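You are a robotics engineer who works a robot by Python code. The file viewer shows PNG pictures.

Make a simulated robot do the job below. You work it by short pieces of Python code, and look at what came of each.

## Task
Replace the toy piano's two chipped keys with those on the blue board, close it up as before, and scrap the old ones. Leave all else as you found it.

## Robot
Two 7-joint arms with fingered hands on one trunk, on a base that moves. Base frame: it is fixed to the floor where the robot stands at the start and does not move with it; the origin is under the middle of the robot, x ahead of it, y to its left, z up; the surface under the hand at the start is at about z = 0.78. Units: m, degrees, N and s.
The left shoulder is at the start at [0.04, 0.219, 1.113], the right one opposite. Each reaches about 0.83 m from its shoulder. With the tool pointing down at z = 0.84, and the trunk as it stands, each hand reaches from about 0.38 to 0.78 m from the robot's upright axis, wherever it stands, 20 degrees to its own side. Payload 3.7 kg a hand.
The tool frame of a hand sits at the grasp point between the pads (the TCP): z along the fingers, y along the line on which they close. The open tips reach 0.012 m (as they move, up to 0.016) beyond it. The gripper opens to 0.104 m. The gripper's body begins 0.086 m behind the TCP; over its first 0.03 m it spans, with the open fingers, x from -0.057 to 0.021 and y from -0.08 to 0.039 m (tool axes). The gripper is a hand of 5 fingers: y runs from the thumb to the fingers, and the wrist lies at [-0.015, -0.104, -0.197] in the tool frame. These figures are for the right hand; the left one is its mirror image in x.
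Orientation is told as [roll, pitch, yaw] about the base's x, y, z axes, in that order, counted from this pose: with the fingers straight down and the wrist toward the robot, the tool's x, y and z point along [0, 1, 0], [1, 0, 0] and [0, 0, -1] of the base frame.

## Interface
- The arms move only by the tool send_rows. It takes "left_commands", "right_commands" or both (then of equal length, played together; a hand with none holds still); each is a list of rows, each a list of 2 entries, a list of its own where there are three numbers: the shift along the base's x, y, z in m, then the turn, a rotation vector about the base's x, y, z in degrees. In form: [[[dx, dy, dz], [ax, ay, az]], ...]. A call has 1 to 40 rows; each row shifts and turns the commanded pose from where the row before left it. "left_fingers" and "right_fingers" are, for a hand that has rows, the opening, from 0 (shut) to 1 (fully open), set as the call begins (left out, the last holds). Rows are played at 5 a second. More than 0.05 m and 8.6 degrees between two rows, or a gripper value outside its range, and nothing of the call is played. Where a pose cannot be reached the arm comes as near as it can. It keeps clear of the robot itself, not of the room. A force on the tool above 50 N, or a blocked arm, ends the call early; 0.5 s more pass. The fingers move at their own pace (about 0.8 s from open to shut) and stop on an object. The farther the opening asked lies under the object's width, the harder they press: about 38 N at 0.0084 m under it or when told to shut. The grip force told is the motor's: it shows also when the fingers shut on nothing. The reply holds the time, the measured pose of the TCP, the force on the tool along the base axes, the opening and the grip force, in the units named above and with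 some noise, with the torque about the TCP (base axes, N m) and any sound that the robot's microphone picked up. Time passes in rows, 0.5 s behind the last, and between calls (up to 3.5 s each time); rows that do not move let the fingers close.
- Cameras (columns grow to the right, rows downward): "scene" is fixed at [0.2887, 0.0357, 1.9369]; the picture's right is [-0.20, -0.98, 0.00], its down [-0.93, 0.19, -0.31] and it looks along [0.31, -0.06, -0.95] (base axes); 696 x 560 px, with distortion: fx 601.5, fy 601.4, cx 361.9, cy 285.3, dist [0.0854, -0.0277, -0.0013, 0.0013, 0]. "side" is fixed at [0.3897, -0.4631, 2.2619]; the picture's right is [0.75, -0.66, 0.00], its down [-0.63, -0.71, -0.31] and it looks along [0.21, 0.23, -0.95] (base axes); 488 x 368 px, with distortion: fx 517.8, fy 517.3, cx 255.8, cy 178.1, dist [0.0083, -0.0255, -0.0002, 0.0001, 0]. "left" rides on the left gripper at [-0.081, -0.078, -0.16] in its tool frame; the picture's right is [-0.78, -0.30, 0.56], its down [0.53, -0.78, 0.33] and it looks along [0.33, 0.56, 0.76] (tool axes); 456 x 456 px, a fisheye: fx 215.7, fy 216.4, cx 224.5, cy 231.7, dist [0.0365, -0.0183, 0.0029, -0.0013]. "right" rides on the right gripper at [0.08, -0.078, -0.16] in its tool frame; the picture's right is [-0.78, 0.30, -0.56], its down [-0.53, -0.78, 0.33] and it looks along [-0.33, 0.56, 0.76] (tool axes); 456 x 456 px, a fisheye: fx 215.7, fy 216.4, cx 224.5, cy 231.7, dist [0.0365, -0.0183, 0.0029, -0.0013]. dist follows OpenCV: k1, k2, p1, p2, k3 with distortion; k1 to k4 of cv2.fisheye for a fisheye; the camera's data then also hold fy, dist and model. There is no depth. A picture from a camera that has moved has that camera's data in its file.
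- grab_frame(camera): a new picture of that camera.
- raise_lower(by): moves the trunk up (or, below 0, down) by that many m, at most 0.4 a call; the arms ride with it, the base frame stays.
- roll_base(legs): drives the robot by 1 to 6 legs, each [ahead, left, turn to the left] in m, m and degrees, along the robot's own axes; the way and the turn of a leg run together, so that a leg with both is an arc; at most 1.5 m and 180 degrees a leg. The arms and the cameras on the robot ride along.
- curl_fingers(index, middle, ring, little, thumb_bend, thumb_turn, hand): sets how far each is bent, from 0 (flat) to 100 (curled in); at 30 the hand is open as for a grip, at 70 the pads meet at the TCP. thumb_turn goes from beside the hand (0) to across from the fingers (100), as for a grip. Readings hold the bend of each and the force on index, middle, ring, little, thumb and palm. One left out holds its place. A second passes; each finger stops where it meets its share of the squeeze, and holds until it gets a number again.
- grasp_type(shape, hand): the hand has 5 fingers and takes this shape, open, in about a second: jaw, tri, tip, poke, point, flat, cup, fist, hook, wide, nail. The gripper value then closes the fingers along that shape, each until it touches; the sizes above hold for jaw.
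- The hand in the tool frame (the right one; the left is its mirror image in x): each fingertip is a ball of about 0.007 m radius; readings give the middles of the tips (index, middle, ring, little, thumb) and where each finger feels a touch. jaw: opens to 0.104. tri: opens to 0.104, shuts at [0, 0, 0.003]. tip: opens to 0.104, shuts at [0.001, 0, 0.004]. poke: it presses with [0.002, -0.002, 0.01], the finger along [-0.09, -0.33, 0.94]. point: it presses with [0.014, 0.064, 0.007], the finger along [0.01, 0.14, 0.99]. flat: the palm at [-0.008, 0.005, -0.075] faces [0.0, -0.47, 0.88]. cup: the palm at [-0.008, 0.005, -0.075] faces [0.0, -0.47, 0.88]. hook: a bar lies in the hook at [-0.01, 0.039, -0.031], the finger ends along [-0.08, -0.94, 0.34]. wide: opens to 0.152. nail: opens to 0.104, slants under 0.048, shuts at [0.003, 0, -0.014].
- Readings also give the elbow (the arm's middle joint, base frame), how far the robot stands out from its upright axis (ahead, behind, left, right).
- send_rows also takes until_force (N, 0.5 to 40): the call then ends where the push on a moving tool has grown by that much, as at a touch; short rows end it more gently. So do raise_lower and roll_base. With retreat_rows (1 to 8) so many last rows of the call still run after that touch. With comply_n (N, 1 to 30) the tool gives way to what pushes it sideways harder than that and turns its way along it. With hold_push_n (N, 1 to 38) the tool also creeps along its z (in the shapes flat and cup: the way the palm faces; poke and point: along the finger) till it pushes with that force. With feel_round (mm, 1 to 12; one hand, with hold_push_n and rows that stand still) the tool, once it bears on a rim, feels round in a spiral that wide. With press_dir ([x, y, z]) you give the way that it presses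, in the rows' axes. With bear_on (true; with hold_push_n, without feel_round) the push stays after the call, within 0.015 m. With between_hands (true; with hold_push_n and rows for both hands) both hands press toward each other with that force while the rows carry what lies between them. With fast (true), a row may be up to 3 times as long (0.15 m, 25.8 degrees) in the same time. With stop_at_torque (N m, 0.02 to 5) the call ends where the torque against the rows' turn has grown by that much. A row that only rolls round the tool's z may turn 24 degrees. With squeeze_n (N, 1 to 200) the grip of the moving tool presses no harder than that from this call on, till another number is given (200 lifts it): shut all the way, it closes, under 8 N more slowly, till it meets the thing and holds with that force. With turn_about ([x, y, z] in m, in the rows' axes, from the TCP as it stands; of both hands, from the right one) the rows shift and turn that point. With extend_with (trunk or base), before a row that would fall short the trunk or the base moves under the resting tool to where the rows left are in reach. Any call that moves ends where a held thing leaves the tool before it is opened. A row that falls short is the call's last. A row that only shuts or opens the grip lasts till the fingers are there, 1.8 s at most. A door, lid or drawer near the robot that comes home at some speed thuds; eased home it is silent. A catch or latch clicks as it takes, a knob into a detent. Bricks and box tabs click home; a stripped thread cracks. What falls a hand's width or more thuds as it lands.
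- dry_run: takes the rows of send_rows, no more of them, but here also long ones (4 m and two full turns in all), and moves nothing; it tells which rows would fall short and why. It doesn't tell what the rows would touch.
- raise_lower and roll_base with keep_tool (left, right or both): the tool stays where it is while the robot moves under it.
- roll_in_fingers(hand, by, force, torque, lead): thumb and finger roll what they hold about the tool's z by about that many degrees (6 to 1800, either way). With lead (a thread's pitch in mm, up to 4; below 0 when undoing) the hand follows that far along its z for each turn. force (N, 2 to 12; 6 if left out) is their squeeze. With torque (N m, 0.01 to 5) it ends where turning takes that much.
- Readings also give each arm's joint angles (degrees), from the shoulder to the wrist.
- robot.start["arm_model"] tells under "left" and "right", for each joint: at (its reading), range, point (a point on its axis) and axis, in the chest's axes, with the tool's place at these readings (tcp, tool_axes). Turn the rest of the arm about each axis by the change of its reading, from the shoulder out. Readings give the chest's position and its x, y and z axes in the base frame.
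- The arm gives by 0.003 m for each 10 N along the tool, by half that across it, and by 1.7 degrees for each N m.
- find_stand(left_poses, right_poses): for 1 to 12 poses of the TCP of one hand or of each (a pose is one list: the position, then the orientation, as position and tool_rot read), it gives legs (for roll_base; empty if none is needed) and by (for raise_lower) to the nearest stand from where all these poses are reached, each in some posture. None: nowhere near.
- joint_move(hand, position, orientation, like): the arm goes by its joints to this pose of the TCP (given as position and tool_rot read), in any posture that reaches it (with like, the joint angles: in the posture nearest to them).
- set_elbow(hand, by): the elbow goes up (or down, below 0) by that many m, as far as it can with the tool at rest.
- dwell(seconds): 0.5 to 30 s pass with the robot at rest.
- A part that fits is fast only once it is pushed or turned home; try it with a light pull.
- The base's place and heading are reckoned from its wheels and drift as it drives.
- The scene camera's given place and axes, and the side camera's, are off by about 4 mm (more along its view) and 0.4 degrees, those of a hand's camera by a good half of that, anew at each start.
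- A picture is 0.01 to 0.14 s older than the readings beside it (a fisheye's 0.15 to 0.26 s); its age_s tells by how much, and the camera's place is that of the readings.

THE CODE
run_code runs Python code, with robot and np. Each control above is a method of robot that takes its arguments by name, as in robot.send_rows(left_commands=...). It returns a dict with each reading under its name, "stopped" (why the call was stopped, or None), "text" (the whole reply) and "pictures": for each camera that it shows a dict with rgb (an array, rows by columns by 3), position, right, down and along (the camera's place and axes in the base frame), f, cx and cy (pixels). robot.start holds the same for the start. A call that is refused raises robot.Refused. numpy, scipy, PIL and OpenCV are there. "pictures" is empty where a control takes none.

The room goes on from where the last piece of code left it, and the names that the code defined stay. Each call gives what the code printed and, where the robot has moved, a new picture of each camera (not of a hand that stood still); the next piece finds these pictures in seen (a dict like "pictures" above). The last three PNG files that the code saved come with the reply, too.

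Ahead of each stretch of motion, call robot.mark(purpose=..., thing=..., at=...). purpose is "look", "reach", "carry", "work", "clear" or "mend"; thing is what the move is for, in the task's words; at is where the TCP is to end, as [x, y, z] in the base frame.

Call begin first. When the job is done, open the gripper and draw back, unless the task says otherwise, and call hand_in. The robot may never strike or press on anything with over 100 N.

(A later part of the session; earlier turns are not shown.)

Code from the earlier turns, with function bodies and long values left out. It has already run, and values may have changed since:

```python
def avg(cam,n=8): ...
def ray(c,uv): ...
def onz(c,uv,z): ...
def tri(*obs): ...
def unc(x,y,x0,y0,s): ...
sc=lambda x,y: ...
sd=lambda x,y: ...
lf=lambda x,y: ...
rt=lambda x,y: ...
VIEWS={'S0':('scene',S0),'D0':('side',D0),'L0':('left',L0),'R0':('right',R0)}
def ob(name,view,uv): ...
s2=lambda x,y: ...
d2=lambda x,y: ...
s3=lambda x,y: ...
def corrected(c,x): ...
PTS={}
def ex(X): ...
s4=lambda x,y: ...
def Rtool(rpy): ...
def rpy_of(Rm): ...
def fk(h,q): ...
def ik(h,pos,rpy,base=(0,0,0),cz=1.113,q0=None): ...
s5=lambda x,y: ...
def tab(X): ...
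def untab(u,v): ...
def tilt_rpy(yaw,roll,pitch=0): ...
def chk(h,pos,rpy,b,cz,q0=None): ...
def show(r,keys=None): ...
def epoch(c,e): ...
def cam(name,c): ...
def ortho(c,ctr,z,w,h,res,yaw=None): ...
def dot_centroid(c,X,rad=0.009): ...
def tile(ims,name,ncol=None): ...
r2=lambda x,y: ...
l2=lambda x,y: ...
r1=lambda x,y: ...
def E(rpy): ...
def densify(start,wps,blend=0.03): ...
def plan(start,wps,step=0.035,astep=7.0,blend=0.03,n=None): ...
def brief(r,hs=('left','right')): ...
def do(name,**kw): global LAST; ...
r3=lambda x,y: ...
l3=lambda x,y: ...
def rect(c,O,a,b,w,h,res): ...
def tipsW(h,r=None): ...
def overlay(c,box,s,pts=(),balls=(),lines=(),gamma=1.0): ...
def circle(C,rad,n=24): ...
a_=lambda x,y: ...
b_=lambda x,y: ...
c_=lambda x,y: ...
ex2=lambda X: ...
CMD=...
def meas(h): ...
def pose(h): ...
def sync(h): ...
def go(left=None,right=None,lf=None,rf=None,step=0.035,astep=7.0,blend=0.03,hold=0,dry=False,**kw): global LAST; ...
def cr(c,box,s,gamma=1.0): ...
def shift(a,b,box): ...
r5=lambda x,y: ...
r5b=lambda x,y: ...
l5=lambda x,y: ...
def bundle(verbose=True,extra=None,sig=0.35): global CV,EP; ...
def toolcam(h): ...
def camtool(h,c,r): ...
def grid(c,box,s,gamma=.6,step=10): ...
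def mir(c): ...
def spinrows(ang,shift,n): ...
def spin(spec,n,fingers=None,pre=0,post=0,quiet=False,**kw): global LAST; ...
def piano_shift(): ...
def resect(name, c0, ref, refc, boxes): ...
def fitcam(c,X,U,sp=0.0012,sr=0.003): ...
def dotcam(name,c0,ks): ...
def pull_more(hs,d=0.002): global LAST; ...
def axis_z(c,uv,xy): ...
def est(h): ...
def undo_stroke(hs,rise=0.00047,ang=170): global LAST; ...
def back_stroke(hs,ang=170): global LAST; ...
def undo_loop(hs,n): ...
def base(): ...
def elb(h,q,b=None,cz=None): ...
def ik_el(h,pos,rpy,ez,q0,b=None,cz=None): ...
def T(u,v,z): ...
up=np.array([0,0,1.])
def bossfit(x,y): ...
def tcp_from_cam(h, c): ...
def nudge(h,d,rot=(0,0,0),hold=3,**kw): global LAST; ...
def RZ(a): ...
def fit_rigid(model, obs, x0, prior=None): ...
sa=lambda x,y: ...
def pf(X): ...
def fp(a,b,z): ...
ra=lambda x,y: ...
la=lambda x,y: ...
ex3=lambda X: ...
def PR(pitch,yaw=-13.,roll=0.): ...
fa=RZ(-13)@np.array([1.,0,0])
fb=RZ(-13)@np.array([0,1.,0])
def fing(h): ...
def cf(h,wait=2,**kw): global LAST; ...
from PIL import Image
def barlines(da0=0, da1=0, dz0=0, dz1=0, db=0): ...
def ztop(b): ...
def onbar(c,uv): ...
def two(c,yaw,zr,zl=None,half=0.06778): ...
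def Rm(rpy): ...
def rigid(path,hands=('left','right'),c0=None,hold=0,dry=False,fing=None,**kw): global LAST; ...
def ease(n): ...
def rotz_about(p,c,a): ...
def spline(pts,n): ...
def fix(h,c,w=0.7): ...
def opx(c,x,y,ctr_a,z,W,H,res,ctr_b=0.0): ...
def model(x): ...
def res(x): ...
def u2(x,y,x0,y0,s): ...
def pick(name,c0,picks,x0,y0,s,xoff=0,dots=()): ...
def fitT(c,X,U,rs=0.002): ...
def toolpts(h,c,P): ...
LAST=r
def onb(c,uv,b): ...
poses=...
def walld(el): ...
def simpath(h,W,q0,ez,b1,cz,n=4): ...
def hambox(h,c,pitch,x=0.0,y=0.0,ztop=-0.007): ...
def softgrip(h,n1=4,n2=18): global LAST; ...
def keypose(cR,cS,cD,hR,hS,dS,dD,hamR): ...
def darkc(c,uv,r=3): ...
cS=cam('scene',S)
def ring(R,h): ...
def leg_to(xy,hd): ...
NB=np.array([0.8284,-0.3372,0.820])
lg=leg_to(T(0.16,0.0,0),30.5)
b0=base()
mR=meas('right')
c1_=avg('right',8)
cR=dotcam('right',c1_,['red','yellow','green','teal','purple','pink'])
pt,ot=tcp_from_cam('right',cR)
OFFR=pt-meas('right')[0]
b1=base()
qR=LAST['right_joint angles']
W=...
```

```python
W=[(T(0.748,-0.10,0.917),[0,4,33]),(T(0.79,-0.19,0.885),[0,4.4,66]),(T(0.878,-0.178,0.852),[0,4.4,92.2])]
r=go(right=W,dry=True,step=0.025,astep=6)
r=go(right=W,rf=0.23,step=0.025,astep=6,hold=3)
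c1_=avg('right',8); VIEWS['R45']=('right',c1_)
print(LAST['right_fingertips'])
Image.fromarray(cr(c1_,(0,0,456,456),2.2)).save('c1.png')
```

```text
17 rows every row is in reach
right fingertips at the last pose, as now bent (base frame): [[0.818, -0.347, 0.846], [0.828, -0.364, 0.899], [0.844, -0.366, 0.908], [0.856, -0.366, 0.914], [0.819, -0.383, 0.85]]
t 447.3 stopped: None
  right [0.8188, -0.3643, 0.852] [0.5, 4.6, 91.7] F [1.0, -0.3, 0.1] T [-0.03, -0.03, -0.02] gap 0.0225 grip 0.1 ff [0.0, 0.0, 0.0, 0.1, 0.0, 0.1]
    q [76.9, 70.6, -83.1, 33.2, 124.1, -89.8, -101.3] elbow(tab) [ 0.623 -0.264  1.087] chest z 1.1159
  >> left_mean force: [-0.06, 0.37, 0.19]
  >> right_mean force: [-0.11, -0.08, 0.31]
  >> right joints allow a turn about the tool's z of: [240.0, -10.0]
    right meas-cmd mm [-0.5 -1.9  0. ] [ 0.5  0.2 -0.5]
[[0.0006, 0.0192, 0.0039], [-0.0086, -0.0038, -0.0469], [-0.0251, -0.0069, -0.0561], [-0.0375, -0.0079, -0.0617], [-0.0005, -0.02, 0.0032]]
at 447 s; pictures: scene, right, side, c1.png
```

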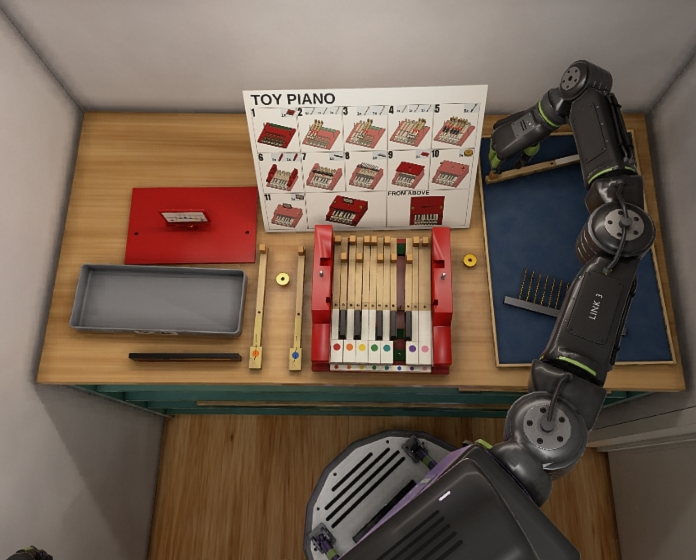

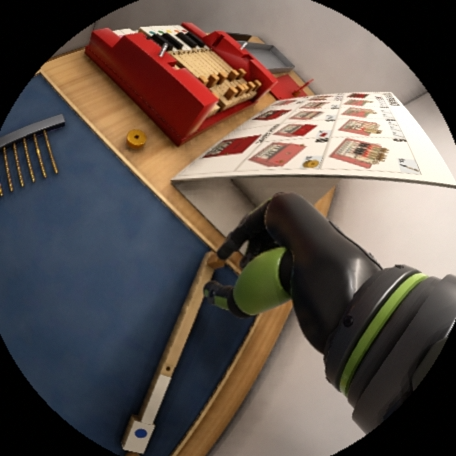

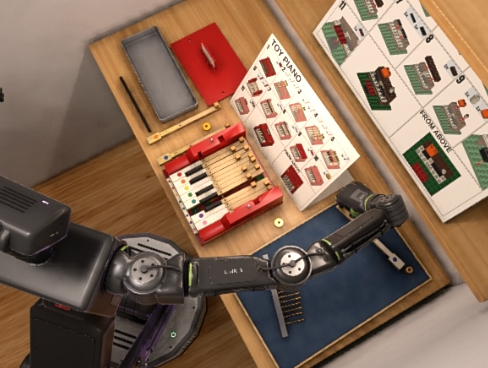

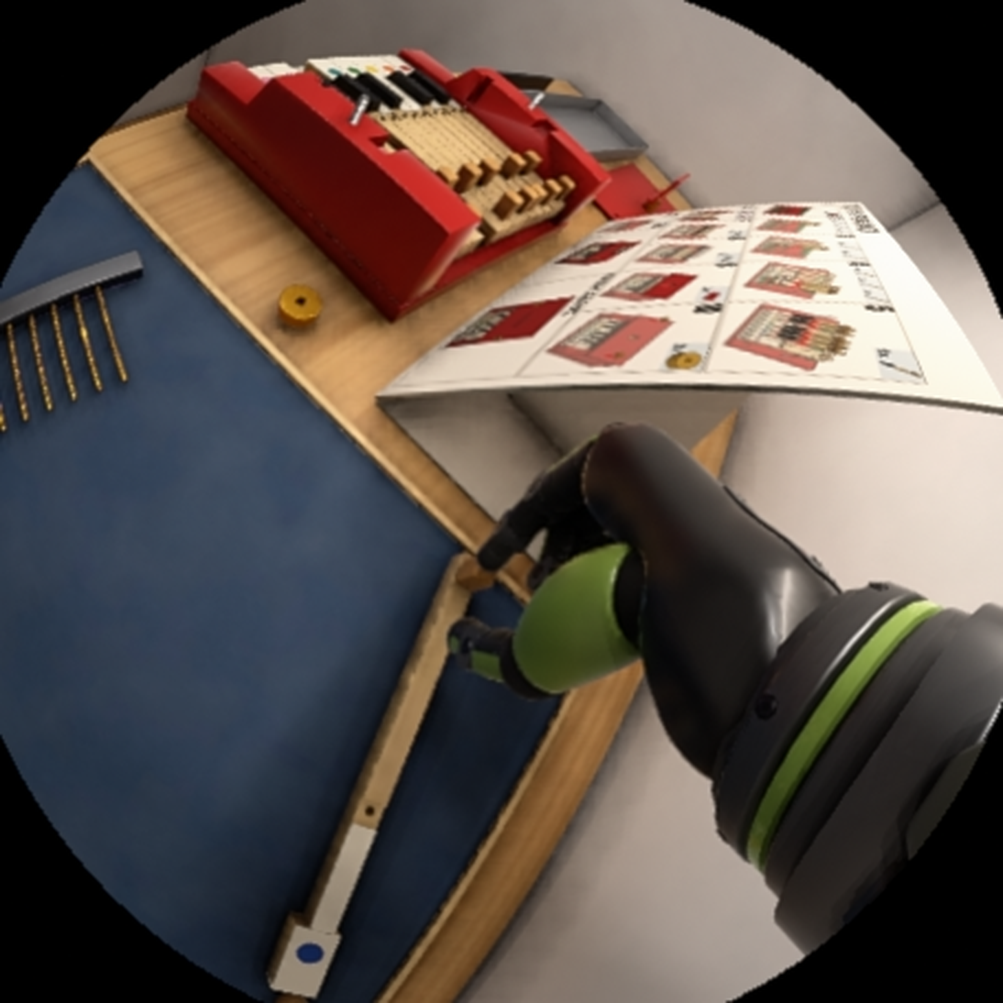

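```python
c=cam('right',c1_); pt,ot=tcp_from_cam('right',c); print(pt,ot)
hR=darkc(c,unc(370,811,0,0,2.2),4); dR=dot_centroid(c,onz(c,unc(310,953,0,0,2.2),0.805))
for zh in (0.8035,0.8045):
    ho=onz(c,hR,zh); do_=onz(c,dR,zh+0.0012); d=ho-do_; print(zh,ho,do_,np.linalg.norm(d[:2]),np.degrees(np.arctan2(d[1],d[0])))
ho=onz(c,hR,0.8035); do_=onz(c,dR,0.8047); d=ho-do_; ang=np.arctan2(d[1],d[0])+np.radians(0.85)
e=np.array([np.cos(ang),np.sin(ang),0]); hm=ho+e*0.1278+up*0.0225; print(np.degrees(ang),hm,hm-pt,'scene est',PTS['nbHam']-CMD['right'][0])
n=np.array([-e[1],e[0],0])
top=[hm+e*sy*0.006+n*sx*0.0055 for sx,sy in ((-1,-1),(1,-1),(1,1),(-1,1))]; bot=[p-up*0.022 for p in top]
L=[(top[i],top[(i+1)%4]) for i in range(4)]+[(bot[i],bot[(i+1)%4]) for i in range(4)]+list(zip(top,bot))
Le=[(ho-e*0.06+n*s*0.0063,ho+e*0.137+n*s*0.0063) for s in (-1,1)]
a=overlay(c,(190,235,245,290),15,lines=L,gamma=0.55); b=overlay(c,(110,235,260,455),3.75,lines=Le,gamma=0.7)
sh=pt-CMD['right'][0]
cc_=overlay(c,(150,140,456,260),4.5,lines=[(PTS['cardBR']+sh,PTS['cardTR']+sh)])
Image.fromarray(np.hstack([a,b])).save('c1.png'); Image.fromarray(cc_).save('c2.png')
```

```text
[ 0.8199 -0.362   0.8513] [ 0.4338  4.5706 91.6887]
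0.8035 [ 0.8335 -0.4675  0.8035] [ 0.8354 -0.5498  0.8047] 0.0823341725733138 91.30208014765113
0.8045 [ 0.8331 -0.4674  0.8045] [ 0.8349 -0.5493  0.8057] 0.08195347885531819 91.3004744069349
92.15208014765112 [ 0.8287 -0.3398  0.826 ] [ 0.0088  0.0222 -0.0253] scene est [ 0.0091  0.0252 -0.0249]
at 447 s; pictures: c1.png, c2.png
```

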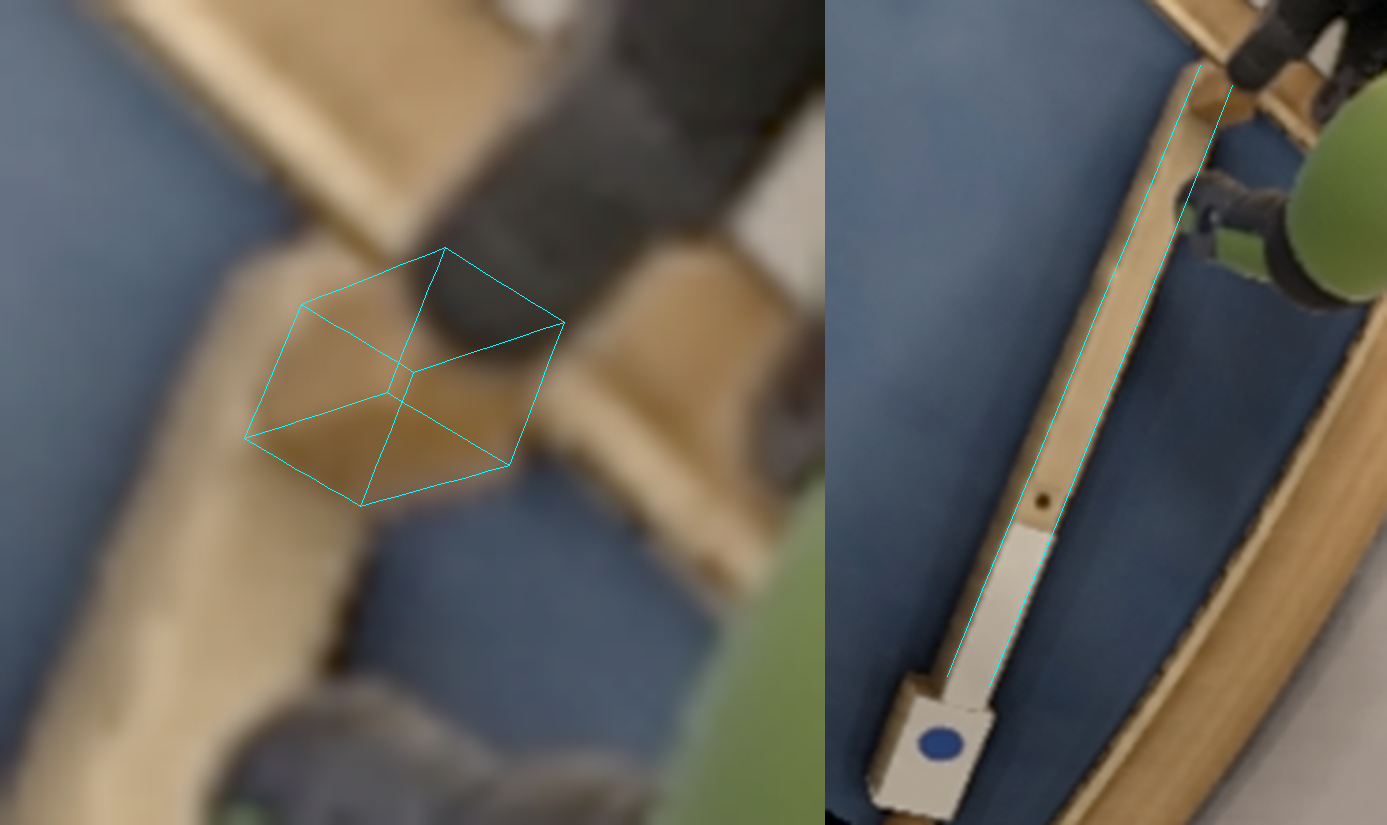

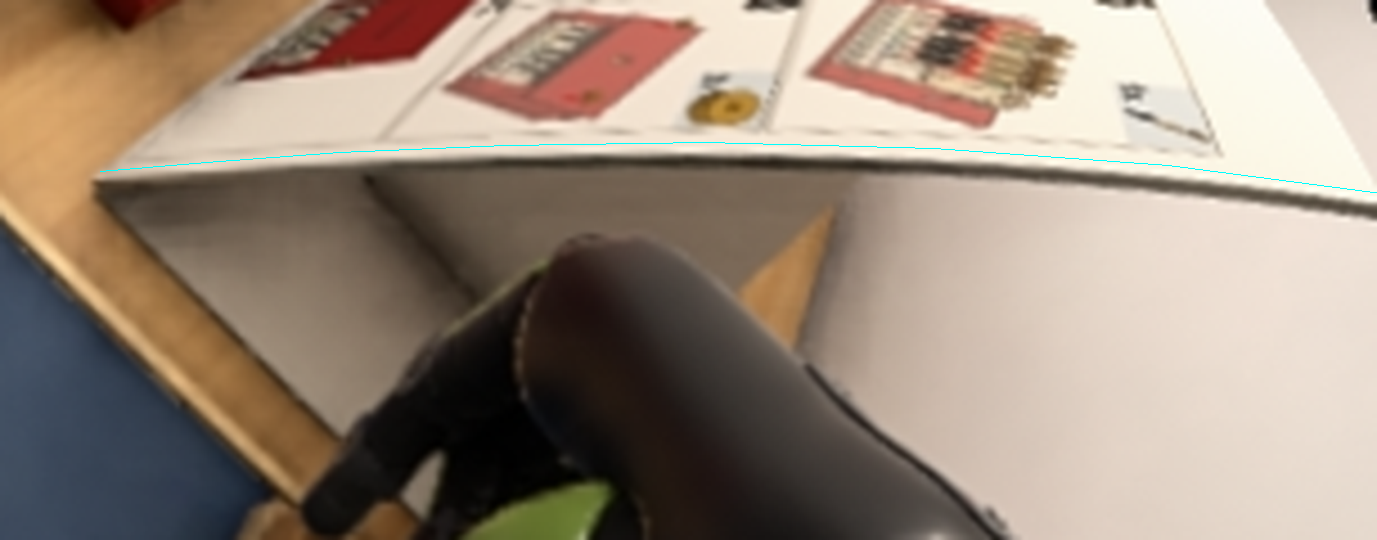

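```python
dlt=hm-pt+e*(0.001-0.001)-up*0.007; print(dlt)
p=CMD['right'][0].copy(); g=p+dlt; o=[0,4.4,92.5]
r=go(right=[(np.r_[g[:2],p[2]-0.007],o),(g+up*0.012,o),(g,o)],step=0.006,blend=0.005,hold=3,until_force=3)
c0_=avg('right',6); c=cam('right',c0_); a=overlay(c,(185,235,255,305),11,lines=hambox('right',c,4.4),gamma=0.6)
Image.fromarray(np.hstack([a,cr(c0_,(150,100,380,300),3.85)])).save('c1.png')
```

```text
[ 0.0088  0.0222 -0.0323]
t 450.3 stopped: None
  right [0.8261, -0.3413, 0.8179] [0.5, 4.5, 92.1] F [0.1, -0.3, 0.1] T [0.02, 0.01, 0.01] gap 0.0225 grip 0.1 ff [0.1, 0.0, 0.0, 0.0, 0.0, 0.0]
    q [72.2, 66.3, -81.7, 30.1, 125.5, -86.7, -102.8] elbow(tab) [ 0.631 -0.244  1.075] chest z 1.1159
  >> left_mean force: [0.06, 0.25, -0.04]
  >> right_mean force: [-0.34, -0.58, 0.13]
  >> right joints allow a turn about the tool's z of: [230.0, 0.0]
    right meas-cmd mm [-2.  -1.1 -1.8] [ 0.5  0.1 -0.4]
at 450 s; pictures: scene, right, side, c1.png
```

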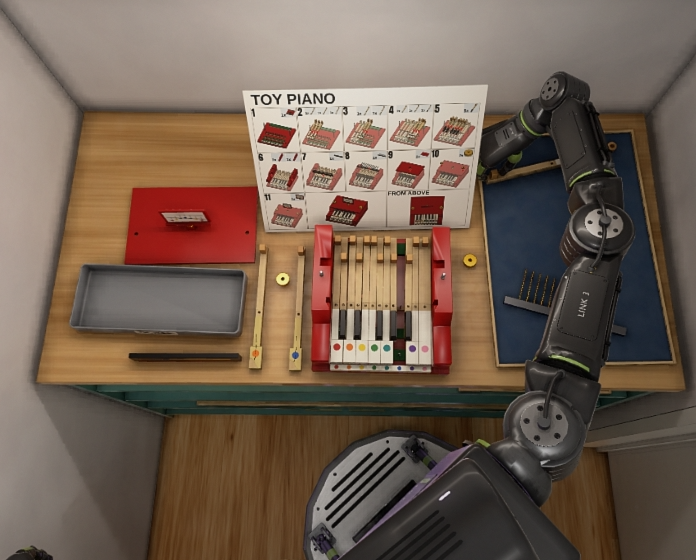

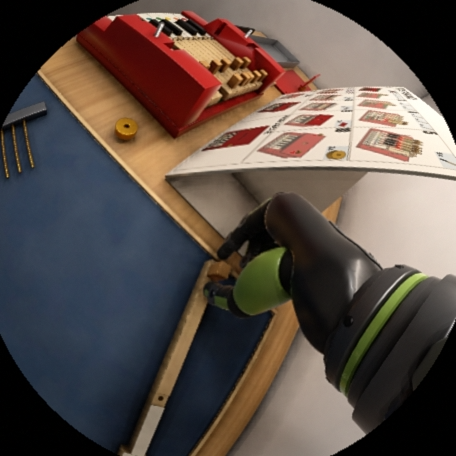

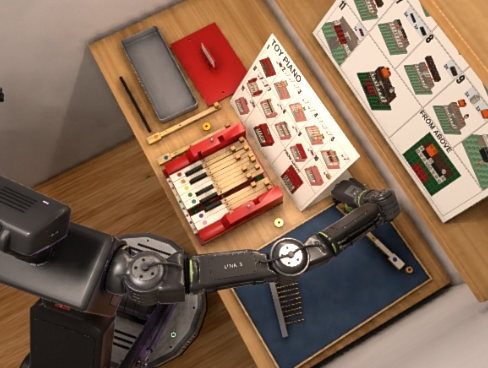

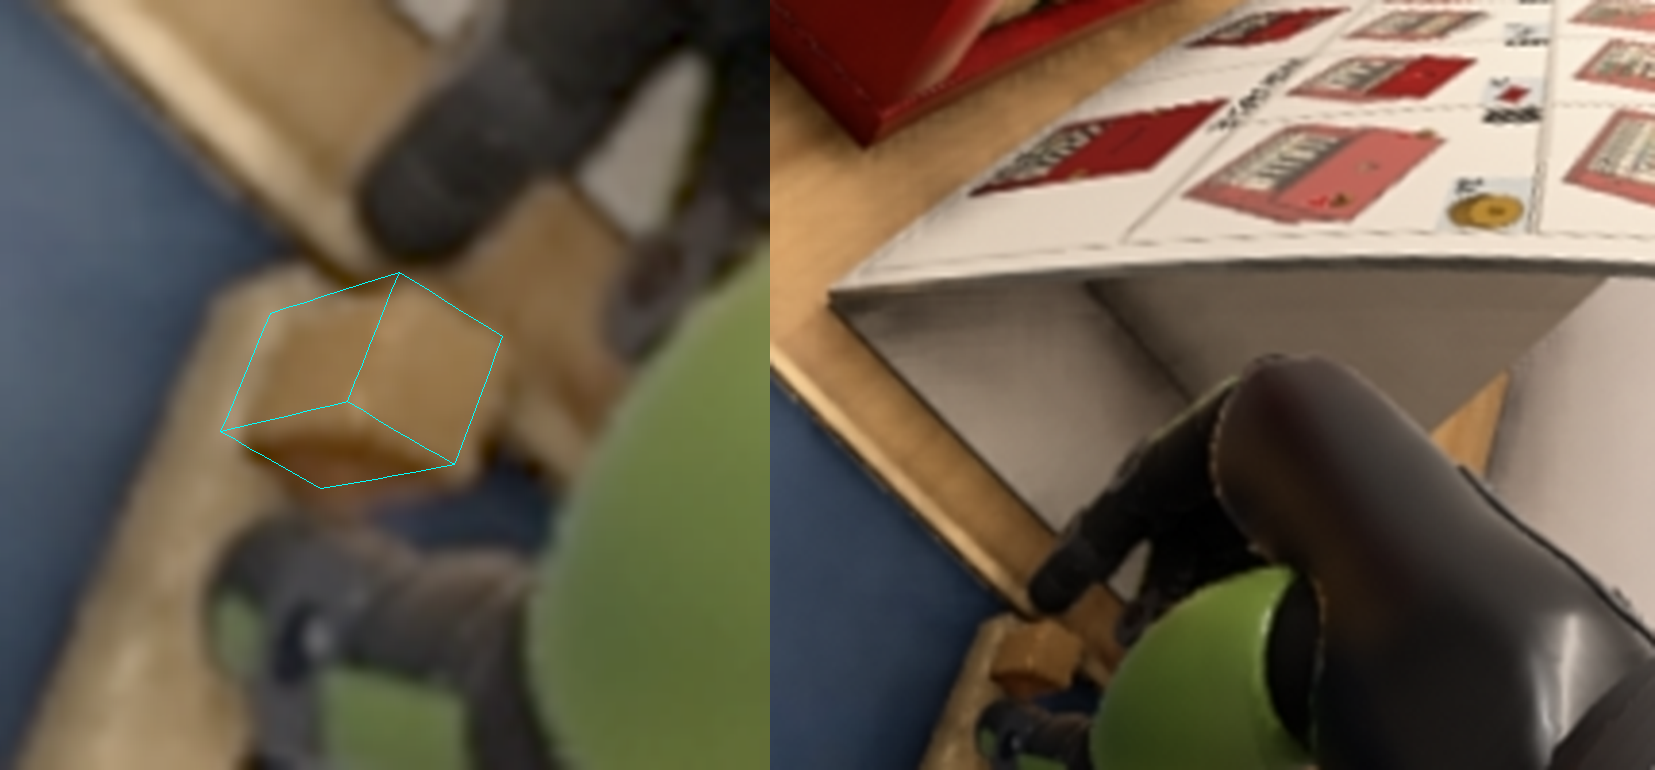

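```python
ok=softgrip('right')
c1_=avg('right',6); VIEWS['R46']=('right',c1_); c=cam('right',c1_); a=overlay(c,(185,235,255,305),11,lines=hambox('right',c,4.4),gamma=0.6)
if ok:
    robot.mark(purpose='carry',thing='spare blue key',at=fp(0.083,-0.0365,0.843).tolist())
    p=CMD['right'][0].copy(); o=CMD['right'][1].copy()
    r=go(right=[(p+up*0.028-e*0.003,o),(p+up*0.05-e*0.025-fa*0.01,o)],step=0.008,blend=0.005,hold=2)
    print(np.array(LAST['right_fingertips'])[[0,4]])
c2_=avg('right',6); VIEWS['R47']=('right',c2_)
Image.fromarray(np.hstack([a,cr(c1_,(100,236,250,456),3.5),cr(c2_,(100,236,250,456),3.5)])).save('c1.png')
```

```text
t 452.3 stopped: None
  right [0.8266, -0.3412, 0.8184] [0.5, 4.5, 92.1] F [-0.5, 0.7, -0.6] T [0.05, 0.04, 0.0] gap 0.0045 grip 4.3 ff [5.1, 0.0, 0.0, 0.0, 5.2, 0.0]
    q [72.3, 66.2, -81.7, 29.8, 125.4, -86.8, -102.9] elbow(tab) [ 0.633 -0.245  1.076] chest z 1.1159
  >> left_mean force: [0.0, 0.11, 0.12]
  >> right_mean force: [0.02, -0.13, 0.34]
  >> right_touch: [[0.0006, 0.005, 0.0053], -, -, -, [-0.0004, -0.009, 0.0032]]
  >> right joints allow a turn about the tool's z of: [230.0, 0.0]
[[0.0009, 0.0108, 0.0045], [-0.0003, -0.0145, 0.003]]
t 453.2 stopped: None
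  right [0.8266, -0.3412, 0.8183] [0.5, 4.4, 92.1] F [-0.5, -0.2, -0.1] T [0.03, 0.01, -0.01] gap 0.004 grip 18.0 ff [19.8, 0.0, 0.1, 0.1, 20.0, 0.0]
    q [72.3, 66.2, -81.7, 29.7, 125.5, -86.8, -102.9] elbow(tab) [ 0.633 -0.245  1.076] chest z 1.1159
  >> left_mean force: [0.01, -0.03, -0.13]
  >> right_mean force: [0.0, -0.09, -0.13]
  >> right_touch: [[0.001, 0.0051, 0.0053], -, -, -, [0.0005, -0.0092, 0.0033]]
  >> right joints allow a turn about the tool's z of: [230.0, 0.0]
[[0.001, 0.0101, 0.005], [0.0001, -0.0144, 0.0036]]
t 455.5 stopped: None
  right [0.8185, -0.3638, 0.8683] [0.5, 4.4, 92.1] F [-0.1, -0.3, -0.7] T [0.01, -0.03, -0.03] gap 0.0032 grip 18.3 ff [20.1, 0.1, 0.0, 0.0, 19.9, 0.0]
    q [78.2, 71.1, -80.2, 33.8, 121.0, -92.3, -100.0] elbow(tab) [ 0.625 -0.267  1.097] chest z 1.1159
  >> left_mean force: [-0.41, -0.3, 0.56]
  >> right_mean force: [-0.41, 0.22, -0.4]
  >> right_touch: [[0.0012, 0.0052, 0.0048], -, -, -, [0.0005, -0.0089, 0.0033]]
  >> right joints allow a turn about the tool's z of: [240.0, -10.0]
    right meas-cmd mm [-0.7 -0.9 -1.4] [ 0.5  0.  -0.4]
[[ 0.001   0.0101  0.005 ]
 [ 0.     -0.0128  0.0029]]
at 456 s; pictures: scene, right, side, c1.png
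```

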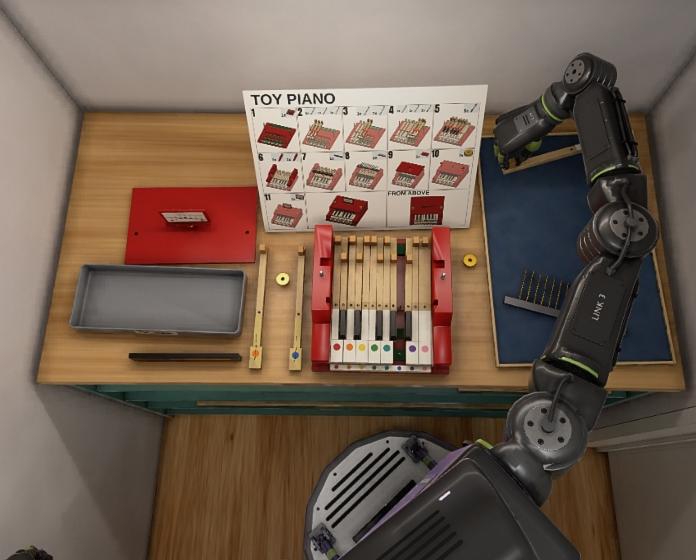

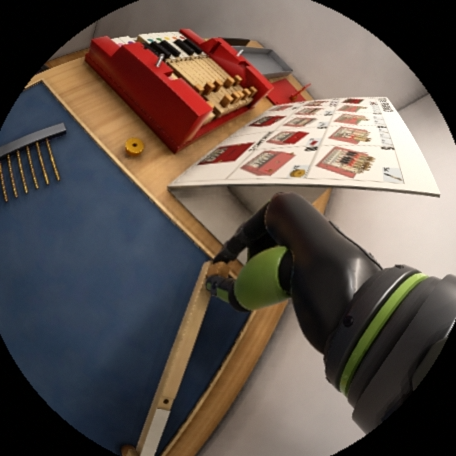

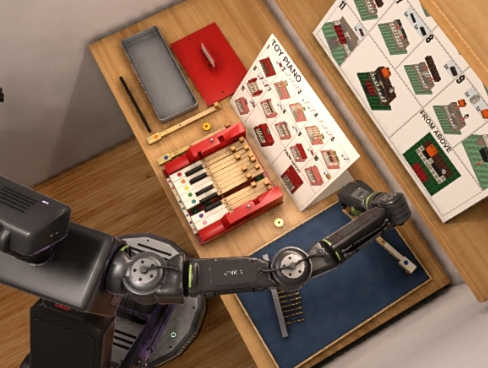

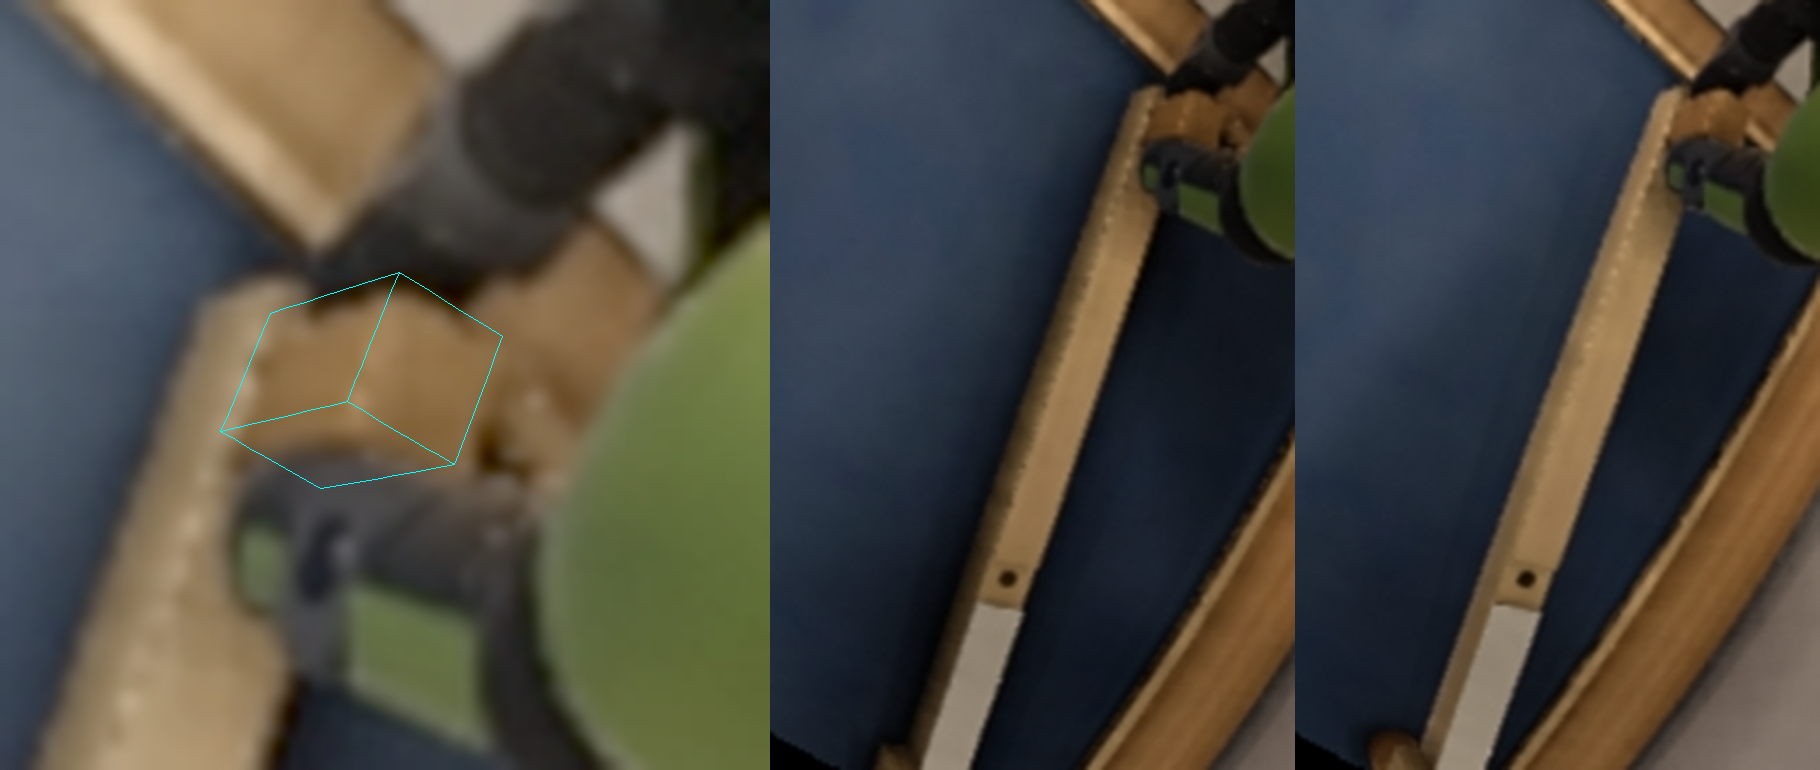

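```python
SB=fp(0.0835,-0.0365,0.8432)
W=[(T(0.795,-0.19,0.905),[0,3.5,66]),(T(0.745,-0.10,0.93),[0,2.5,30]),(SB+up*0.087,[0,1.5,-12.6]),(SB+up*0.048,[0,1.5,-12.6])]
r=go(right=W,dry=True,step=0.02,astep=4.5)
r=go(right=W,step=0.02,astep=4.5,hold=3)
print(np.array(LAST['right_fingertips'])[[0,4]])
c1_=avg('right',10); VIEWS['R48']=('right',c1_); D=avg('side',8); S=avg('scene',8)
Image.fromarray(cr(c1_,(0,200,300,456),3.5)).save('c2.png')
Image.fromarray(np.hstack([cr(D,(150,120,290,260),5),cr(S,(300,230,460,390),4.375)])).save('c1.png')
```

```text
27 rows every row is in reach
right fingertips at the last pose, as now bent (base frame): [[0.722, -0.123, 0.885], [0.711, -0.131, 0.949], [0.706, -0.146, 0.955], [0.702, -0.157, 0.96], [0.701, -0.119, 0.888]]
t 462.2 stopped: None
  right [0.7129, -0.1223, 0.8905] [0.3, 1.3, -13.0] F [0.4, 0.0, -0.5] T [-0.01, -0.05, -0.01] gap 0.0034 grip 17.8 ff [18.3, 0.1, 0.0, 0.0, 18.3, 0.1]
    q [65.1, 71.5, -67.0, 123.6, 47.4, -94.6, 90.9] elbow(tab) [ 0.614 -0.273  1.076] chest z 1.1183
  >> left_mean force: [-0.19, -0.15, 0.1]
  >> right_mean force: [0.17, -0.12, -0.23]
  >> right_touch: [[0.0008, 0.005, 0.0047], -, -, -, [0.0005, -0.0093, 0.0027]]
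  >> right joints allow a turn about the tool's z of: [90.0, -240.0]
    right meas-cmd mm [-2.4 -2.5 -0.7] [ 0.3 -0.2 -0.4]
[[ 0.001   0.0101  0.005 ]
 [ 0.0012 -0.0148  0.0026]]
at 462 s; pictures: scene, right, side, c2.png, c1.png
```

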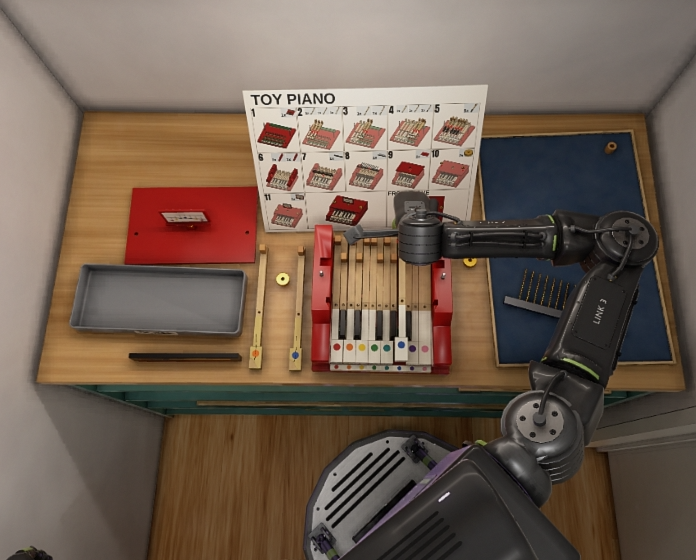

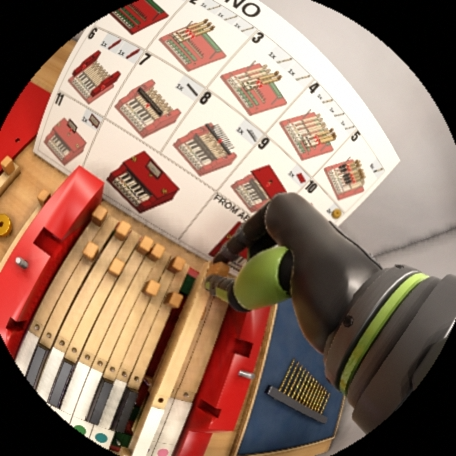

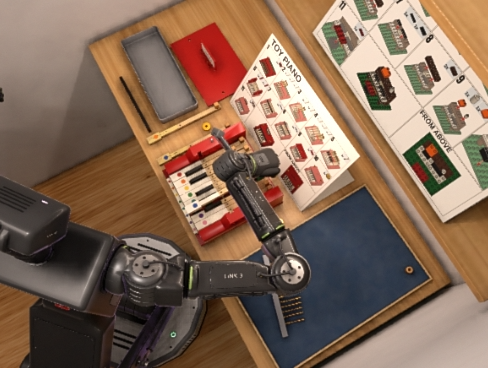

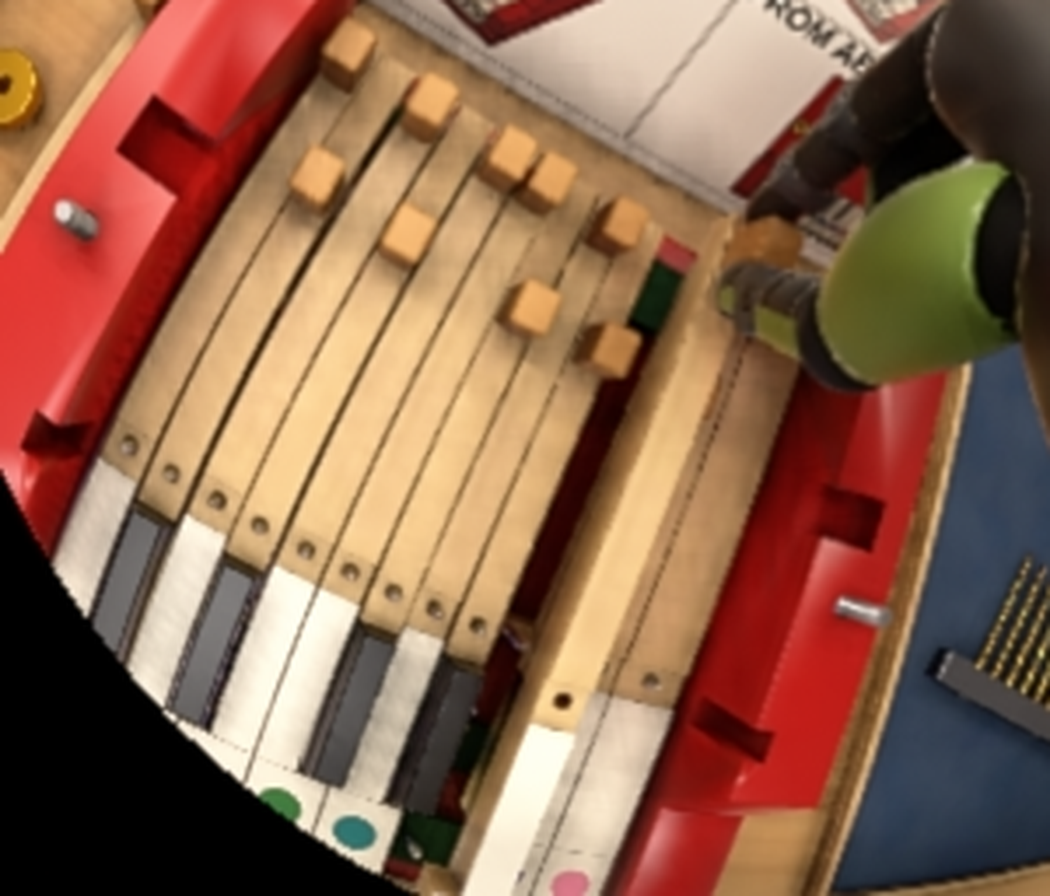

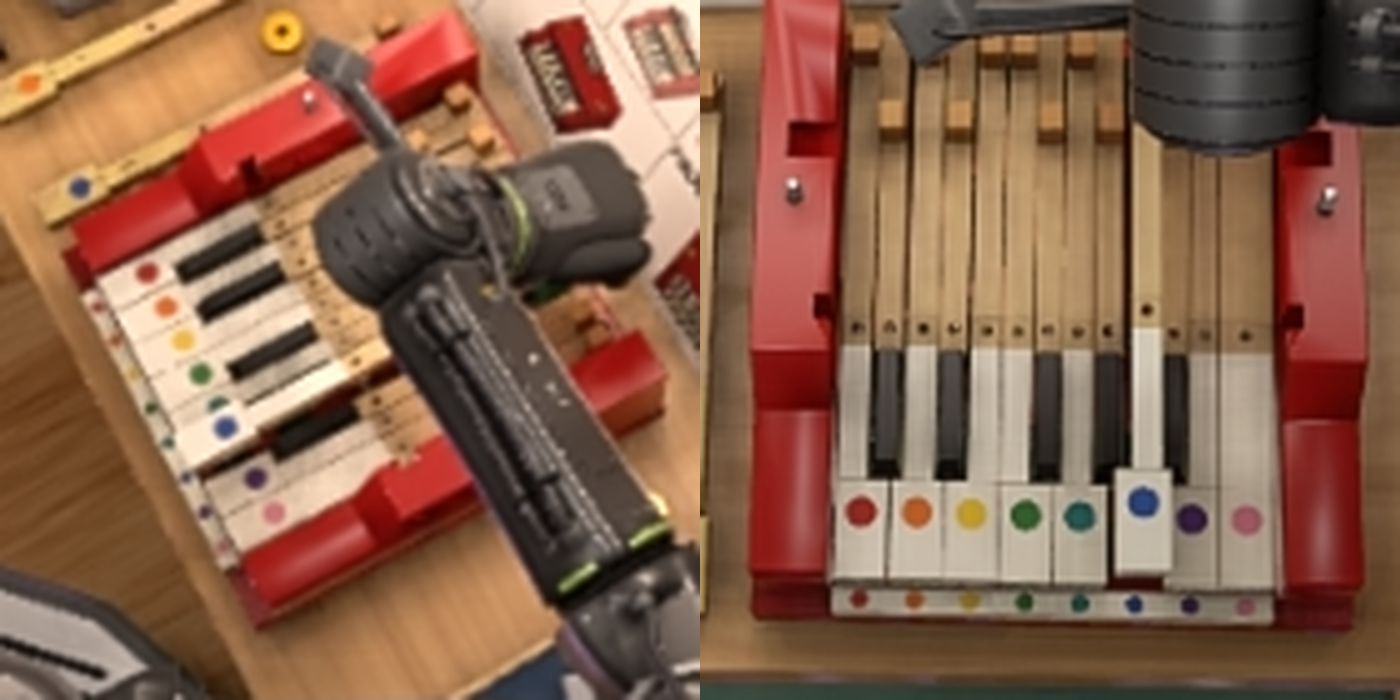

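```python
cS=cam('scene',S); cD=cam('side',D); c0_=cam('right',c1_)
pk={'hole0':(128,444),'hole1':(171,472),'hole2':(217,499),'hole3':(259,524),'hole4':(305,548),'hole5':(350,571),'hole6':(393,591),'hole7':(434,608),'hole8':(477,625),'hole12':(651,681),'studL':(66,212),'studR':(843,607),'teal':(354,832),'pink':(570,885)}
cR=fitT(c0_,[PTS[k] for k in pk],[unc(*p,0,200,3.5) for p in pk.values()],0.003); print(cR['rms'],cR['res'].T)
pt,ot=tcp_from_cam('right',cR); print('tcp',pf(pt),ot,'read',pf(meas('right')[0]),'cmd',pf(CMD['right'][0]))
hR=darkc(cR,unc(563,701,0,200,3.5),5); hS=darkc(cS,unc(446,310,300,230,4.375),2.5); print(hR)
kp=keypose(cR,cS,cD,hR,hS,unc(443,502,300,230,4.375),unc(225,427,150,120,5),np.array([223.0,269.7]))
print(pf(tri((cS,hS),(cD,unc(357,361,150,120,5)),(cR,hR))[0]))
Image.fromarray(overlay(cR,(185,235,255,305),11,lines=hambox('right',cR,1.3),gamma=0.6)).save('c1.png')
```

```text
1.9736555099074171 [[ 0.5 -0.2 -0.6 -0.1 -0.2 -0.3 -0.5  0.2 -0.2 -0.9  0.2 10.6  0.7  0.6]
 [ 0.2 -0.1  0.1  0.1  0.1 -0.2 -0.4  0.  -0.1 -0.5  0.1  1.9 -0.  -0.3]]
tcp [ 0.0814 -0.0361  0.8933] [  0.3313   0.8204 -12.677 ] read [ 0.0818 -0.0395  0.8905] cmd [ 0.0835 -0.0365  0.8912]
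[160.3188 399.7875]
hole [-0.0474 -0.037   0.8735] [array([ 0.2, -0.1]), array([-0.2,  0. ])] dot [-0.129  -0.036   0.8717] [array([0., 0.]), array([ 0., -0.])] ham [ 0.0793 -0.0362  0.9005]
[-0.0474 -0.0371  0.8733]
at 462 s; pictures: c1.png
```

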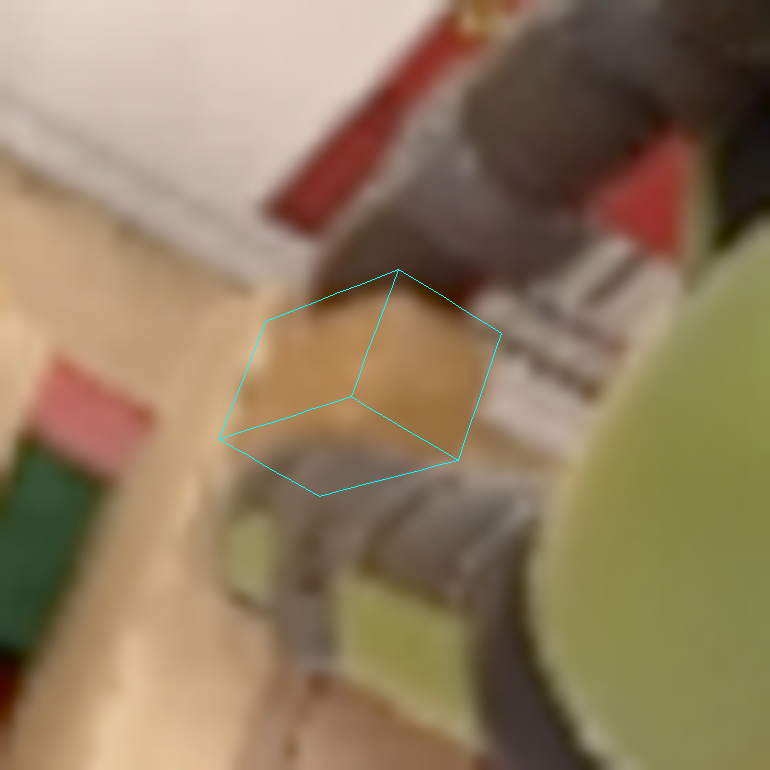

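```python
pk['studR']=(880,615)
cR=fitT(c0_,[PTS[k] for k in pk],[unc(*p,0,200,3.5) for p in pk.values()],0.003); print(cR['rms'])
pt,ot=tcp_from_cam('right',cR); print('tcp',pf(pt),ot)
kp=keypose(cR,cS,cD,hR,hS,unc(443,502,300,230,4.375),unc(225,427,150,120,5),np.array([223.0,269.7]))
slope=np.degrees(((kp[2][2]-0.8503)-(kp[1][2]-0.829))/0.2085); yawe=np.degrees(((kp[2][1])-(kp[1][1]-0.0012))/0.2085); print(slope,yawe)
p=CMD['right'][0].copy(); o=CMD['right'][1]+[0,slope,-yawe]
q=p+fa*(-0.0447-kp[0][0]+0.018*np.radians(slope))+fb*(-0.0365-kp[2][1]); dz=(kp[2][2]-0.8503)-0.020; print(pf(q)-pf(p),dz,o)
r=go(right=[(q-up*0.008,o),(q-up*dz,o)],step=0.005,blend=0.003,hold=3,until_force=2.5)
print(np.array(LAST['right_fingertips'])[[0,4]])
c1_=avg('right',10); VIEWS['R49']=('right',c1_); D=avg('side',8); S=avg('scene',10)
Image.fromarray(cr(c1_,(0,200,300,456),3.5)).save('c2.png')
oS=ortho(cam('scene',S),fp(-0.05,-0.0365,0.848),0.848,0.09,0.24,0.0002)[0]
Image.fromarray(np.hstack([oS[:1100],np.vstack([cr(D,(170,170,250,250),6.875),cr(S,(377,290,427,365),11)[:550]])])).save('c1.png')
```

```text
0.34414891932702396
tcp [ 0.0818 -0.0357  0.8924] [  0.2398   1.0934 -12.5596]
hole [-0.0472 -0.037   0.8728] [array([ 0.2, -0.1]), array([-0.2,  0. ])] dot [-0.129  -0.036   0.8717] [array([0., 0.]), array([ 0., -0.])] ham [ 0.0797 -0.0358  0.8996]
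1.8110777926550747 0.36812706351427454
[ 0.0031 -0.0007  0.    ] 0.029260849443572785 [  0.       3.3111 -12.9681]
t 464.6 stopped: None
  right [0.7179, -0.123, 0.8608] [0.3, 3.1, -13.2] F [0.8, 0.1, 0.5] T [0.02, 0.02, 0.0] gap 0.0026 grip 17.8 ff [18.8, 0.1, 0.1, 0.0, 18.6, 0.1]
    q [61.8, 71.3, -68.3, 121.0, 45.9, -90.6, 91.2] elbow(tab) [ 0.616 -0.271  1.07 ] chest z 1.1183
  >> left_mean force: [0.29, 0.12, -0.21]
  >> right_mean force: [0.21, -0.12, -0.1]
  >> right_touch: [[0.0014, 0.0059, 0.005], -, -, -, [0.0009, -0.0078, 0.0021]]
  >> right joints allow a turn about the tool's z of: [90.0, -240.0]
    right meas-cmd mm [-0.2 -1.9 -1.1] [ 0.3  -0.21 -0.23]
[[ 0.001   0.0101  0.005 ]
 [ 0.0003 -0.013   0.003 ]]
at 465 s; pictures: scene, right, side, c2.png, c1.png
```

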